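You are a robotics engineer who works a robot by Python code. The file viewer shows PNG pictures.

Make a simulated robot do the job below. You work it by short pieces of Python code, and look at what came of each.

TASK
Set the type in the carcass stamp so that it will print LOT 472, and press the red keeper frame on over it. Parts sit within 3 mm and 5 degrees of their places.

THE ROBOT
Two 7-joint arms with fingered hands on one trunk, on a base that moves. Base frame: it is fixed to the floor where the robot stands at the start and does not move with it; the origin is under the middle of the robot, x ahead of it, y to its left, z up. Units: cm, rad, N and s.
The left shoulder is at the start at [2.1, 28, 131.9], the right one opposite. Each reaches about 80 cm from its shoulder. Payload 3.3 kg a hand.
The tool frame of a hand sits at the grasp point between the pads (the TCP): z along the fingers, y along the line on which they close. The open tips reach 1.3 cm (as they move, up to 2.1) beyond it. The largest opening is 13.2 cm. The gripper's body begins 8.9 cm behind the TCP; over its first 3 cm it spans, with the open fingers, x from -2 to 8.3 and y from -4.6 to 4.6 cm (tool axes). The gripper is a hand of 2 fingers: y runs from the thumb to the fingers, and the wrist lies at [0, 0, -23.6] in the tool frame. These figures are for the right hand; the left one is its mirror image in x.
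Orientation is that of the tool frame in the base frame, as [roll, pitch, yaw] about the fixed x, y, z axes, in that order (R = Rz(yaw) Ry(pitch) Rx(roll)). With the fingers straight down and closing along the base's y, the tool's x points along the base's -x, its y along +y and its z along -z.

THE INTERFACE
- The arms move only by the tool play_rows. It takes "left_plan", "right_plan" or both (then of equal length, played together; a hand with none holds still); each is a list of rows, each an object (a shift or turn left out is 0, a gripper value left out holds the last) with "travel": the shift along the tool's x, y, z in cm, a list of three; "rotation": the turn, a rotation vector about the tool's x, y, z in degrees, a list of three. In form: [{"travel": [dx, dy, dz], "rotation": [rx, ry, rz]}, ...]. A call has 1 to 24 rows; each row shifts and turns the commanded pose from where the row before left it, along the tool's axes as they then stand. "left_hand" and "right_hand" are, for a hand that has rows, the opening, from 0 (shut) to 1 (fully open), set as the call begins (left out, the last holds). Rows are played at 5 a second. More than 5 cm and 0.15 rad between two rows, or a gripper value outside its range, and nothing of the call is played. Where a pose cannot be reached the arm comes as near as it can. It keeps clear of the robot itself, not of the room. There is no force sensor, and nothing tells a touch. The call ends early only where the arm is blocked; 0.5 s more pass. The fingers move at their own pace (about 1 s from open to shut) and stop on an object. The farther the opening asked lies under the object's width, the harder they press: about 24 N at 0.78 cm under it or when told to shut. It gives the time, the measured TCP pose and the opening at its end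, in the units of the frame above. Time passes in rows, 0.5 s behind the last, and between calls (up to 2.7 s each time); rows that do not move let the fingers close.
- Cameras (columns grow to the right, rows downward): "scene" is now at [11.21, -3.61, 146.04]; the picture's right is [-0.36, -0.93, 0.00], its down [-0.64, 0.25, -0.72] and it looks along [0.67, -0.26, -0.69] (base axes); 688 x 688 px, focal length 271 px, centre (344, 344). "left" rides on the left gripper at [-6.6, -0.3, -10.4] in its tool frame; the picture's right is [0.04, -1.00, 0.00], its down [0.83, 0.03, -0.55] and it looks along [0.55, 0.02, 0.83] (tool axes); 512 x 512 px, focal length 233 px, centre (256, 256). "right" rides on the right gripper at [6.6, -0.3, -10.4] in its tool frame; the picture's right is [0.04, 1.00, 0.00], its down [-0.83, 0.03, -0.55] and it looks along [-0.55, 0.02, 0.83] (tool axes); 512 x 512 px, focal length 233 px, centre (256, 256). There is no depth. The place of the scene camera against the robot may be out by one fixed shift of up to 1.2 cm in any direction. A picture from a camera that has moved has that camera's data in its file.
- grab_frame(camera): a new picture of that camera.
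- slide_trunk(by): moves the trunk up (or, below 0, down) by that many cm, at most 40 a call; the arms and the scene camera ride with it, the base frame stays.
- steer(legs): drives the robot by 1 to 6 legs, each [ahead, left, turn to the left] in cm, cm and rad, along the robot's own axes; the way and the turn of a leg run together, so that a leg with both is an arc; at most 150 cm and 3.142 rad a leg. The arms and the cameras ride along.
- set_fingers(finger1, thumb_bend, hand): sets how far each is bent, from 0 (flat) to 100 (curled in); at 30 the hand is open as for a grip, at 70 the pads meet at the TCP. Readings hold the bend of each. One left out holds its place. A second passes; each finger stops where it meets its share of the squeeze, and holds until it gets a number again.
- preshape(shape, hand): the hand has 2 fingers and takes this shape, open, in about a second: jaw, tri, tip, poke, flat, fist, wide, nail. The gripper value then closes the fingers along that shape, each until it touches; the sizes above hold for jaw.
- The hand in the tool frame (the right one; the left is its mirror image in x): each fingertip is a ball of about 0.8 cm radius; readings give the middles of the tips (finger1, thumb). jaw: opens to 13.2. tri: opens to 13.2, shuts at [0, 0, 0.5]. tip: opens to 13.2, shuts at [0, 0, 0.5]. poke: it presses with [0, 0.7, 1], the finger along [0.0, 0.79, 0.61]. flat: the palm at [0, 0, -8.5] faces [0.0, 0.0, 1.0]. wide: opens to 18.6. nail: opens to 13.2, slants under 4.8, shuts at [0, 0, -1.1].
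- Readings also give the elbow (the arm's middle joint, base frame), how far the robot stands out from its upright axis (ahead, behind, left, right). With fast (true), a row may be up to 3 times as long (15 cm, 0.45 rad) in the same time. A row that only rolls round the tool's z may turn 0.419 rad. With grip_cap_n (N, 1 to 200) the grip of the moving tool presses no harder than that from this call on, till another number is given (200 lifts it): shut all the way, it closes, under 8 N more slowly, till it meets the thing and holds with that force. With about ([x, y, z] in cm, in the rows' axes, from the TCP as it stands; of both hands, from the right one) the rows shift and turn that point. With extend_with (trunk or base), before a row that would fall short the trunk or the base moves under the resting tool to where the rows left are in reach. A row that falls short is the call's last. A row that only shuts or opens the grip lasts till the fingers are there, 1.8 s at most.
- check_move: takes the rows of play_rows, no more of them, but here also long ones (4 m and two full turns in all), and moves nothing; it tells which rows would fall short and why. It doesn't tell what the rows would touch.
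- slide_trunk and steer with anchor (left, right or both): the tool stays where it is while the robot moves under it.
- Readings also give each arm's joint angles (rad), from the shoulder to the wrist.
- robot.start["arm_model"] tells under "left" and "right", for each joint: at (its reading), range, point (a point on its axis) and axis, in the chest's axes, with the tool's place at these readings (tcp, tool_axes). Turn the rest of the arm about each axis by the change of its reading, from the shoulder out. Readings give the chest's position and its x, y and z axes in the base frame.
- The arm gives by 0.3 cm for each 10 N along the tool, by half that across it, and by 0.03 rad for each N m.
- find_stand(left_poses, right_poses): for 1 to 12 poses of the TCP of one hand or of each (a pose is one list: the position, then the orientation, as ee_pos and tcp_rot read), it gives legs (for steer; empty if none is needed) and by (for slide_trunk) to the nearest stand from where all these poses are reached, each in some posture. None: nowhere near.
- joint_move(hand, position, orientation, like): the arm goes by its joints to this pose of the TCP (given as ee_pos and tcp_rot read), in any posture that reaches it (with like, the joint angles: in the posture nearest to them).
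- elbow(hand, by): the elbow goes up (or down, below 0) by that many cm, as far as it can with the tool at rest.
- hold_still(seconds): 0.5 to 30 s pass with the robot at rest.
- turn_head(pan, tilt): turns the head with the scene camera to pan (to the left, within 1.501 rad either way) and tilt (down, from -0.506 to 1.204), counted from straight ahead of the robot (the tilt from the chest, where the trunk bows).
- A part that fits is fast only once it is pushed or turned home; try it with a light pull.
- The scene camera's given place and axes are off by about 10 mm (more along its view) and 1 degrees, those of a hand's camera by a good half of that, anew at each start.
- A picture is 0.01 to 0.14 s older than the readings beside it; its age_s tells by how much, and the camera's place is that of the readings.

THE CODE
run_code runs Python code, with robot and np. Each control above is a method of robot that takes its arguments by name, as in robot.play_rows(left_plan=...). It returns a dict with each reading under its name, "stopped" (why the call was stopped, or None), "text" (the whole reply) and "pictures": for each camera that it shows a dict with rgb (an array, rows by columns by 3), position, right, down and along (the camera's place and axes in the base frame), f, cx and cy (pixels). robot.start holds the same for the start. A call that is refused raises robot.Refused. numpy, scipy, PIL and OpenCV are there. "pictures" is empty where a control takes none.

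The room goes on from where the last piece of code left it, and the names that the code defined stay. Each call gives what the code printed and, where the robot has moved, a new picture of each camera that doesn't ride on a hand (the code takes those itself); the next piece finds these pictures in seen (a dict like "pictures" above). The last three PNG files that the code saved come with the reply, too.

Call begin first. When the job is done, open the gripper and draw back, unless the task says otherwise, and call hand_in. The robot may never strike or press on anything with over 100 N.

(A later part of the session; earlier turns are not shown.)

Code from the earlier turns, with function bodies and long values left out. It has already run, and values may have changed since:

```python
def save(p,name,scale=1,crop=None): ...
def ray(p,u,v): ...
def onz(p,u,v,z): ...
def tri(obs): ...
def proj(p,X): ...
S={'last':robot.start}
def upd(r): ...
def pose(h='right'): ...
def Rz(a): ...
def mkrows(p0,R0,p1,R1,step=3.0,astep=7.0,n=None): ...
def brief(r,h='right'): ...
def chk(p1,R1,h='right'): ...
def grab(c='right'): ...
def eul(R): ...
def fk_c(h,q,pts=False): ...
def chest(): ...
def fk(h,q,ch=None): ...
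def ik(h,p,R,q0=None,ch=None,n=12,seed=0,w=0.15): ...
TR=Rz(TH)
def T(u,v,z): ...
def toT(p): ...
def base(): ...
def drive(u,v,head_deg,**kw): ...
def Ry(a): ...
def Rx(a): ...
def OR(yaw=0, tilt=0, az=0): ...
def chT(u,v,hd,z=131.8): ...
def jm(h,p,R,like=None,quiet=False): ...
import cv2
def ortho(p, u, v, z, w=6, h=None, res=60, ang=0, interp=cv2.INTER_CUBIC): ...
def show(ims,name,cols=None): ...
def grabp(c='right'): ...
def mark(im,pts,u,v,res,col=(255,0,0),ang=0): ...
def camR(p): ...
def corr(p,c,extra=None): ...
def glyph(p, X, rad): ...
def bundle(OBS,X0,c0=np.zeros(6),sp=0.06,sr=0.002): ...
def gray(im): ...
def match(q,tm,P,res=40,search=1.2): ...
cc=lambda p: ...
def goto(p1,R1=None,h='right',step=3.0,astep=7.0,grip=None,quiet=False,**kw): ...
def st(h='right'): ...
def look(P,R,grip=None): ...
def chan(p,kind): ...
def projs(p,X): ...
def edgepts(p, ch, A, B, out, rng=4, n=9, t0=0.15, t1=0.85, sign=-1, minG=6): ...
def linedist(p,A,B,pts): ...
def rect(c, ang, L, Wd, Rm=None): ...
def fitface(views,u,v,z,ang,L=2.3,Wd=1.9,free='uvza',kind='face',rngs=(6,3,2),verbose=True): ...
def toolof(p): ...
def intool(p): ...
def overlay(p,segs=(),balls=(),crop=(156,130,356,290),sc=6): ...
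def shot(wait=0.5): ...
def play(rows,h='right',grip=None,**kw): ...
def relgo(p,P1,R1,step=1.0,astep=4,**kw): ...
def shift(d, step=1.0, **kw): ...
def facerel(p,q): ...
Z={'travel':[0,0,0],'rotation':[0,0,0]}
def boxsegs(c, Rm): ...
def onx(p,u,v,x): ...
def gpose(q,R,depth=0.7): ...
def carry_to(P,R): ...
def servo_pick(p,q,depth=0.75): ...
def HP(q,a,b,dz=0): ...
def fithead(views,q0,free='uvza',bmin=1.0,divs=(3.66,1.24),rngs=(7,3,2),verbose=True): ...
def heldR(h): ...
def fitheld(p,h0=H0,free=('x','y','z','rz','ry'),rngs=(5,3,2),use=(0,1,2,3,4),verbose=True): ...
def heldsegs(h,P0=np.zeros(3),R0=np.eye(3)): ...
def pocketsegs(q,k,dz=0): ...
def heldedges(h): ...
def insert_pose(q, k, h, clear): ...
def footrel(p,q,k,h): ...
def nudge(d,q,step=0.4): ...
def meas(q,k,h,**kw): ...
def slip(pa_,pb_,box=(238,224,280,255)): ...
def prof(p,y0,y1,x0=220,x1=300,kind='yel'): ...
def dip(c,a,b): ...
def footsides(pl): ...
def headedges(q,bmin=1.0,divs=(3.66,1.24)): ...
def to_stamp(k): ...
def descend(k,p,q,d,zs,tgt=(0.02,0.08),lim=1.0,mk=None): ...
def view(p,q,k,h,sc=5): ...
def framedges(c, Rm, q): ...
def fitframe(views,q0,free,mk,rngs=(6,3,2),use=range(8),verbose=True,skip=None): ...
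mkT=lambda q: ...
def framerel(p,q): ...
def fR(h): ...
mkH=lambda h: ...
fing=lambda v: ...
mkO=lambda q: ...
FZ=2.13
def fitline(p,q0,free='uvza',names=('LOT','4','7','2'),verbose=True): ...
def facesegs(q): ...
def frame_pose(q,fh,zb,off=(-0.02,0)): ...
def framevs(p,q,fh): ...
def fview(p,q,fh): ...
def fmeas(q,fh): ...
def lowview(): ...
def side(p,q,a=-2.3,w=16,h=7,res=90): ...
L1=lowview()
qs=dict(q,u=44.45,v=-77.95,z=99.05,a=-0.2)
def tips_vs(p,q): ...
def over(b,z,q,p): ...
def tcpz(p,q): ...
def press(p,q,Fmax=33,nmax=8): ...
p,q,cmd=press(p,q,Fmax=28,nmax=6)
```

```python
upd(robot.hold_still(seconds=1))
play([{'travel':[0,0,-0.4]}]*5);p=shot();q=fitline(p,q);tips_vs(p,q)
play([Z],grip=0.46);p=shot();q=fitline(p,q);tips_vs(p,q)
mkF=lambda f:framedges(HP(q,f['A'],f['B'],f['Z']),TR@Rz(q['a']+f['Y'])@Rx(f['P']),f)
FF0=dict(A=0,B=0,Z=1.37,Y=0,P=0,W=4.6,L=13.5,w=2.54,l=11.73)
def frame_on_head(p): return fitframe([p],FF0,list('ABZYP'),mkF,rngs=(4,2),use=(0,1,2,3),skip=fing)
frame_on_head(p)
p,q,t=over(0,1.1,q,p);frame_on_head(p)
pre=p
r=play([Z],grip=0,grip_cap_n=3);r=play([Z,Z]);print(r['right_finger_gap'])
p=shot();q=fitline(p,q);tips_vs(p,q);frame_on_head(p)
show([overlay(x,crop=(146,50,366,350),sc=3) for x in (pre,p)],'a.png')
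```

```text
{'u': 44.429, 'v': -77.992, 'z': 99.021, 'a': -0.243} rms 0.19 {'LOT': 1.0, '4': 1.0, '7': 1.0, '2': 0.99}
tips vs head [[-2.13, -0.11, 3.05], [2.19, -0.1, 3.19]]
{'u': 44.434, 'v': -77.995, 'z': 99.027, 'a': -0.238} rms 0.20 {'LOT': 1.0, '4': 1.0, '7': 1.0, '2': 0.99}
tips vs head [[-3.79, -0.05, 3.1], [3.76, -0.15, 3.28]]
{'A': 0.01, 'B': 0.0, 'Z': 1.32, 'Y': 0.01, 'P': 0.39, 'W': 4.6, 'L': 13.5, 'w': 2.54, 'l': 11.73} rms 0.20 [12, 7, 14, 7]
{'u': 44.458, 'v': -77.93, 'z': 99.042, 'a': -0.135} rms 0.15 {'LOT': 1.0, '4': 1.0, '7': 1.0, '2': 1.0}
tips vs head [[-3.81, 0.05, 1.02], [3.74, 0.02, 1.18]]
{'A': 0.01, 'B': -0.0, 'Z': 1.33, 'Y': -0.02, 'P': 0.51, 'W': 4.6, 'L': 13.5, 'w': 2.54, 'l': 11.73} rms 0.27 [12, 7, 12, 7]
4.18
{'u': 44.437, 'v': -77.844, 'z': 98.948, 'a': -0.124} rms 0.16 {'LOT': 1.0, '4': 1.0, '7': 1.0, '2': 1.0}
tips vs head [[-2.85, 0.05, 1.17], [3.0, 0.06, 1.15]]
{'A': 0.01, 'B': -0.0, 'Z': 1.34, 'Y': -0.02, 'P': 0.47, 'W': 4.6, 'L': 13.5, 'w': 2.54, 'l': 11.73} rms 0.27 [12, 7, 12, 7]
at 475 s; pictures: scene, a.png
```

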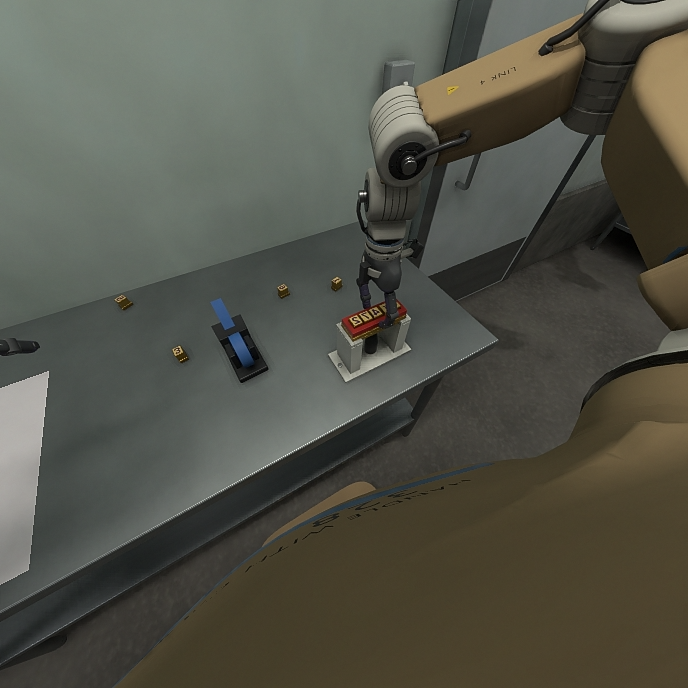

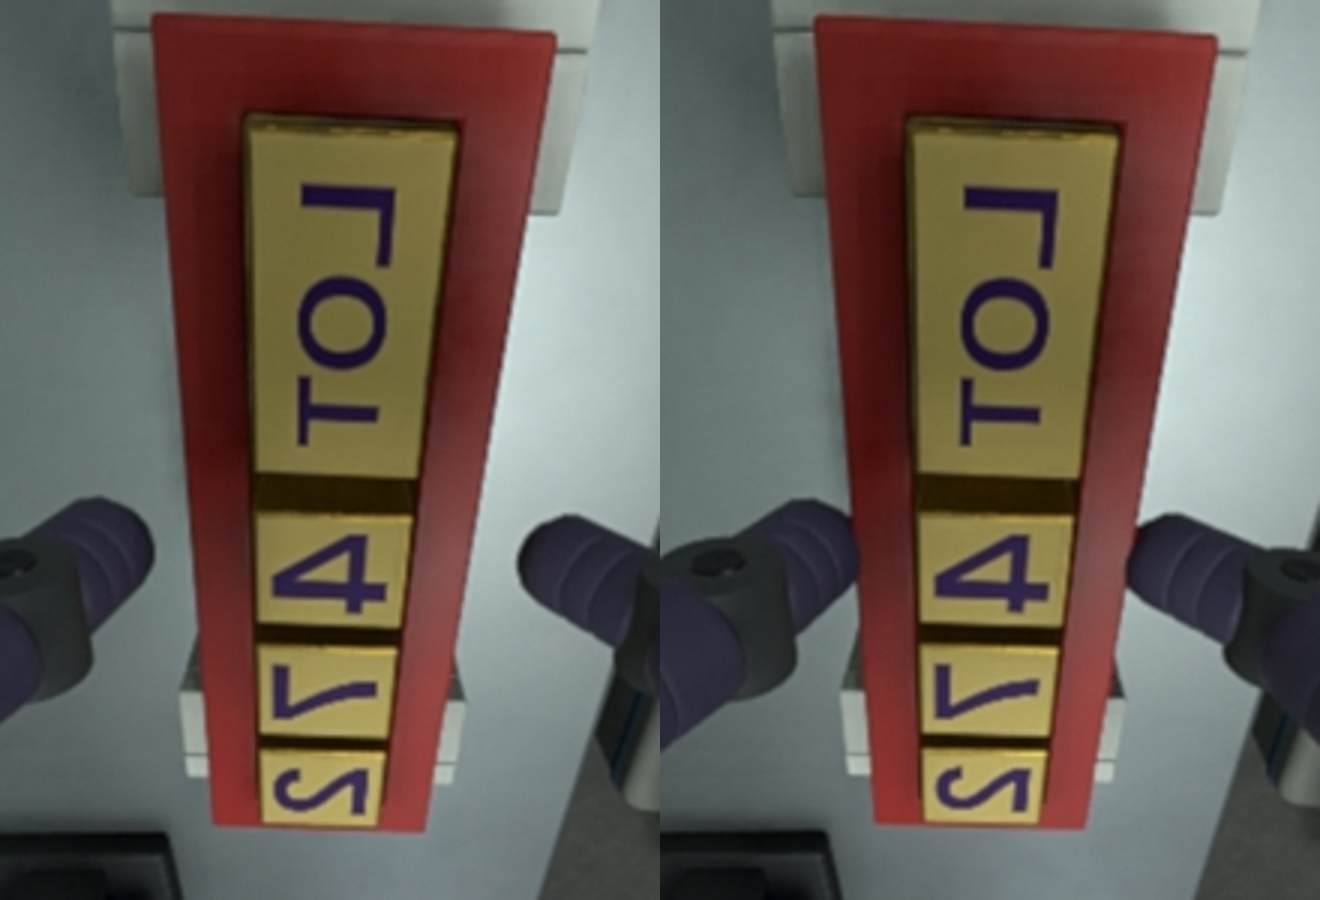

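```python
ims=[]
for i in range(3):
    play([{'travel':[0,0,-0.13]}]);p=shot();q=fitline(p,q);tips_vs(p,q);f=frame_on_head(p);print(S['last']['right_finger_gap'])
    ims.append(overlay(p,crop=(146,50,366,350),sc=2))
    if f['Z']>1.5: break
show(ims,'a.png')
```

```text
{'u': 44.375, 'v': -77.811, 'z': 99.192, 'a': -0.185} rms 0.16 {'LOT': 1.0, '4': 1.0, '7': 1.0, '2': 1.0}
tips vs head [[-2.98, 0.07, 1.14], [2.98, 0.04, 1.22]]
{'A': 0.01, 'B': -0.0, 'Z': 1.34, 'Y': -0.04, 'P': 0.53, 'W': 4.6, 'L': 13.5, 'w': 2.54, 'l': 11.73} rms 0.26 [12, 7, 12, 7]
4.18
{'u': 44.324, 'v': -77.887, 'z': 98.919, 'a': -0.234} rms 0.16 {'LOT': 1.0, '4': 1.0, '7': 1.0, '2': 1.0}
tips vs head [[-2.97, 0.05, 1.22], [2.99, 0.02, 1.3]]
{'A': 0.01, 'B': -0.0, 'Z': 1.34, 'Y': -0.02, 'P': 0.46, 'W': 4.6, 'L': 13.5, 'w': 2.54, 'l': 11.73} rms 0.27 [12, 7, 12, 7]
4.12
{'u': 44.399, 'v': -77.974, 'z': 99.007, 'a': -0.153} rms 0.16 {'LOT': 1.0, '4': 1.0, '7': 1.0, '2': 1.0}
tips vs head [[-2.8, 0.01, 1.5], [3.0, -0.01, 1.58]]
{'A': 0.0, 'B': -0.01, 'Z': 1.35, 'Y': -0.01, 'P': 0.31, 'W': 4.6, 'L': 13.5, 'w': 2.54, 'l': 11.73} rms 0.25 [12, 7, 12, 7]
4.07
at 478 s; pictures: scene, a.png
```

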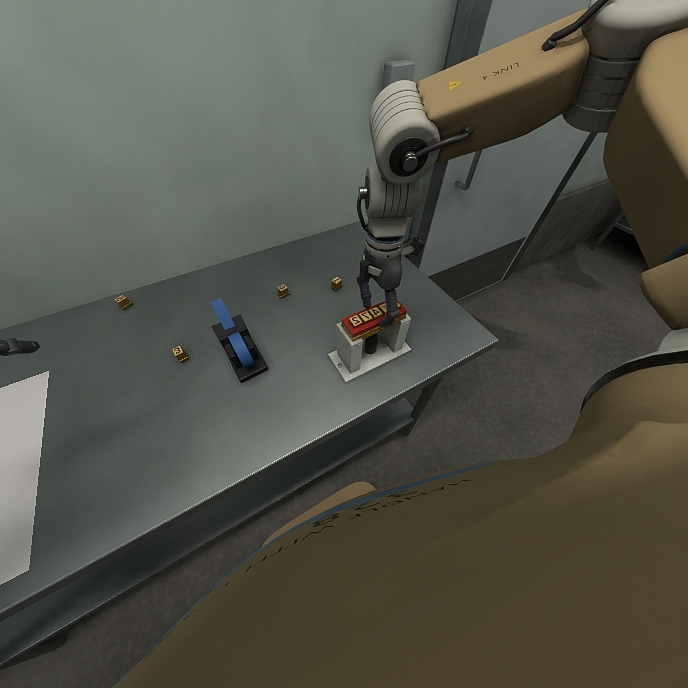

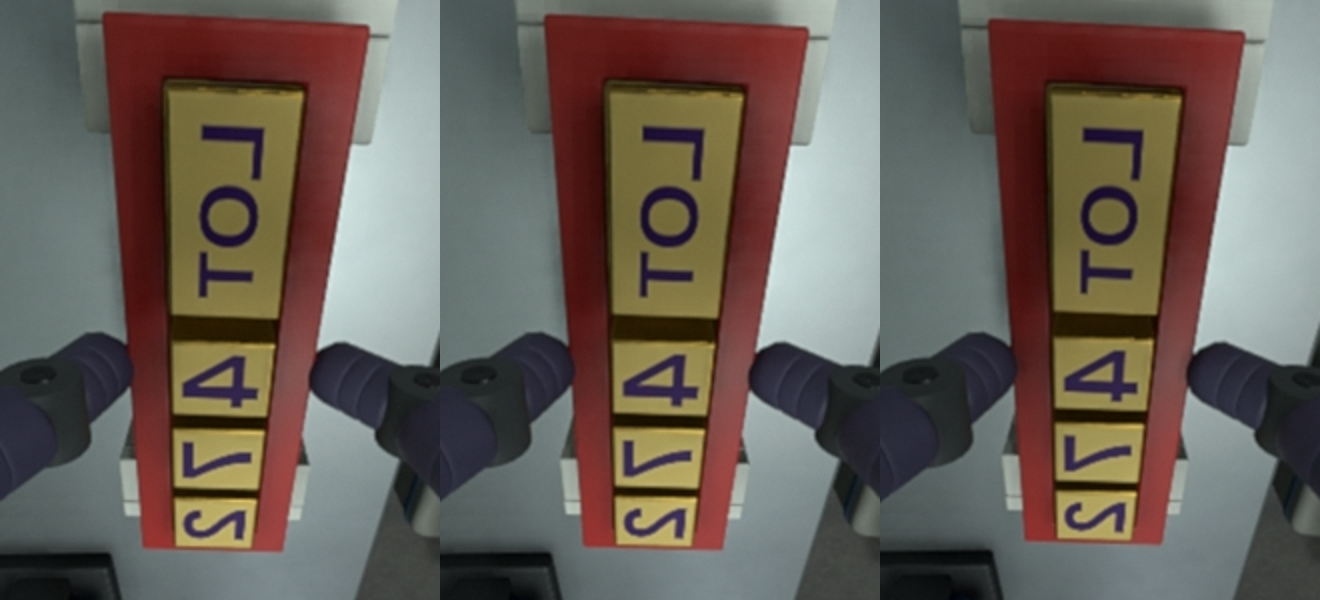

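```python
play([Z],grip=0.5,grip_cap_n=200);nudge((0,0,7),q,step=1.2)
goto(T(50,-78,107.5),OR(0,0),grip=1.0);pf=shot();qf=fitline(pf,q)
top=ortho(pf,qf['u'],qf['v'],qf['z']+FZ,w=16,h=7,res=90,ang=qf['a'])
q=qf;frame_on_head(pf)
L2=lowview()
show([top[:,::-1],side(L2,qs)],'a.png',1)
goto(T(28,-78,106),OR(0,40));goto(T(22,-76,114),OR(0,10))
r=upd(robot.turn_head(pan=0.0,tilt=0.8))
```

```text
t 483.9 right T [ 50.14 -78.   107.6 ] yaw -0.3 z [ 0.002  0.006 -1.   ] gap 13.04 q [ 2.05  0.48 -2.11  1.44 -1.31  0.45  0.91]
{'u': 44.525, 'v': -77.962, 'z': 98.993, 'a': -0.202} rms 0.08 {'LOT': 1.0, '4': 1.0, '7': 1.0, '2': 1.0}
{'A': 0.0, 'B': -0.02, 'Z': 1.33, 'Y': -0.1, 'P': 0.23, 'W': 4.6, 'L': 13.5, 'w': 2.54, 'l': 11.73} rms 0.26 [16, 7, 16, 7]
t 485.4 right T [ 42.97 -77.92 108.01] yaw -0.5 z [ 0.349  0.001 -0.937] gap 13.04 q [ 2.17  0.82 -2.01  2.31 -1.26 -0.06  1.46]
stop None base [-15.515 -48.846   0.   ] -0.13335090124250115
t 487.6 right T [ 22.48 -77.87 108.01] yaw -0.3 z [ 0.341 -0.001 -0.94 ] gap 13.04 q [ 2.17  0.82 -2.01  2.31 -1.27 -0.05  1.45]
t 489.5 right T [ 28.05 -77.92 103.87] yaw -0.0 z [ 0.709  0.002 -0.705] gap 13.04 q [ 1.87  0.85 -2.09  2.38 -1.1  -0.86  1.41]
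t 490.5 right T [ 35.01 -77.8   99.73] yaw -0.4 z [ 0.815 -0.01  -0.579] gap 13.04 q [ 1.57  0.89 -2.15  2.07 -0.25 -1.04  0.57]
t 492.3 right T [ 28.   -78.23 106.11] yaw 0.1 z [ 0.65   0.006 -0.76 ] gap 13.04 q [ 1.89  0.88 -1.96  2.35 -1.21 -0.66  1.4 ]
t 493.8 right T [ 22.13 -75.92 113.95] yaw 0.1 z [ 0.165 -0.006 -0.986] gap 13.04 q [ 2.39  0.65 -2.09  2.07 -1.24  0.39  1.36]
at 495 s; pictures: scene, a.png
```

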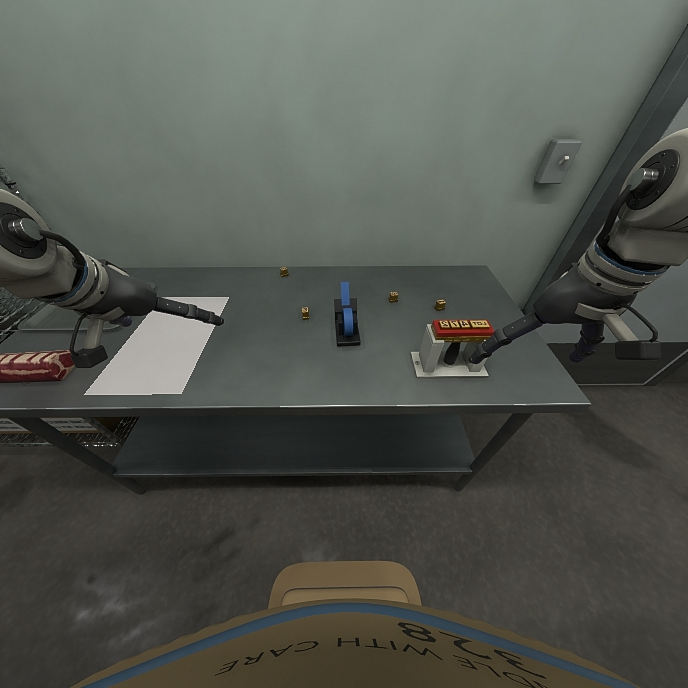

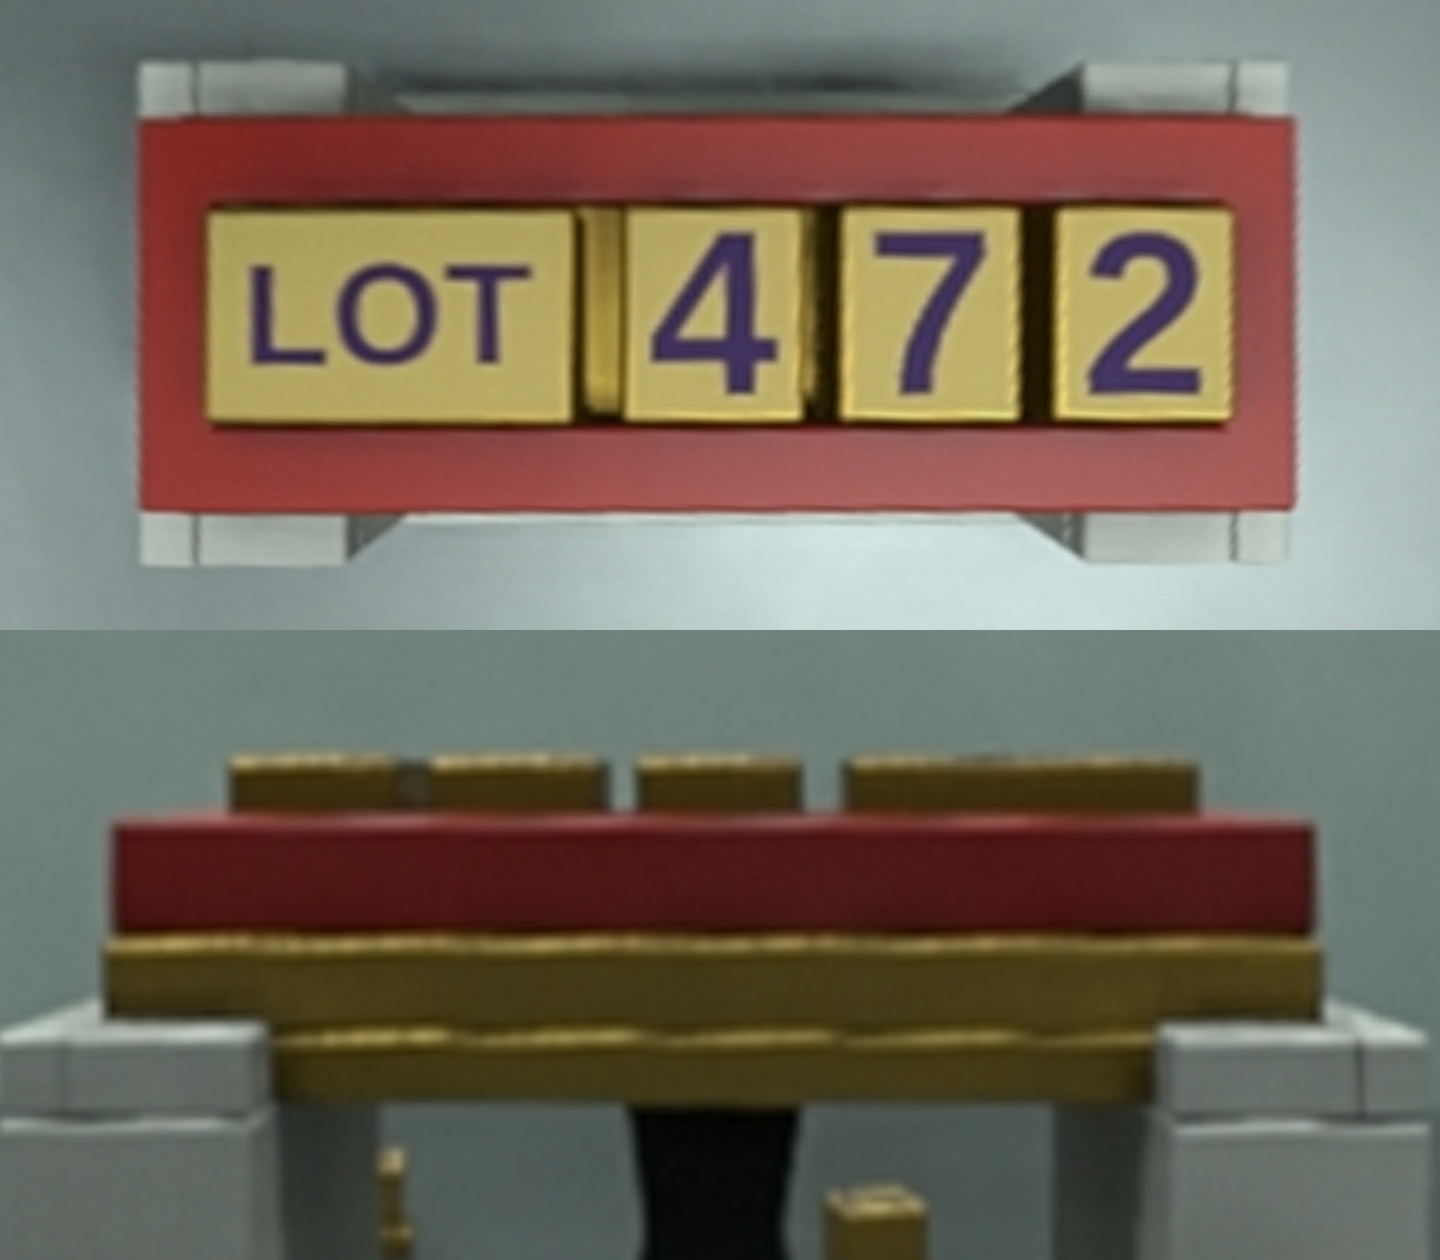

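Request:
hand_in()

```text
Handed in.
```

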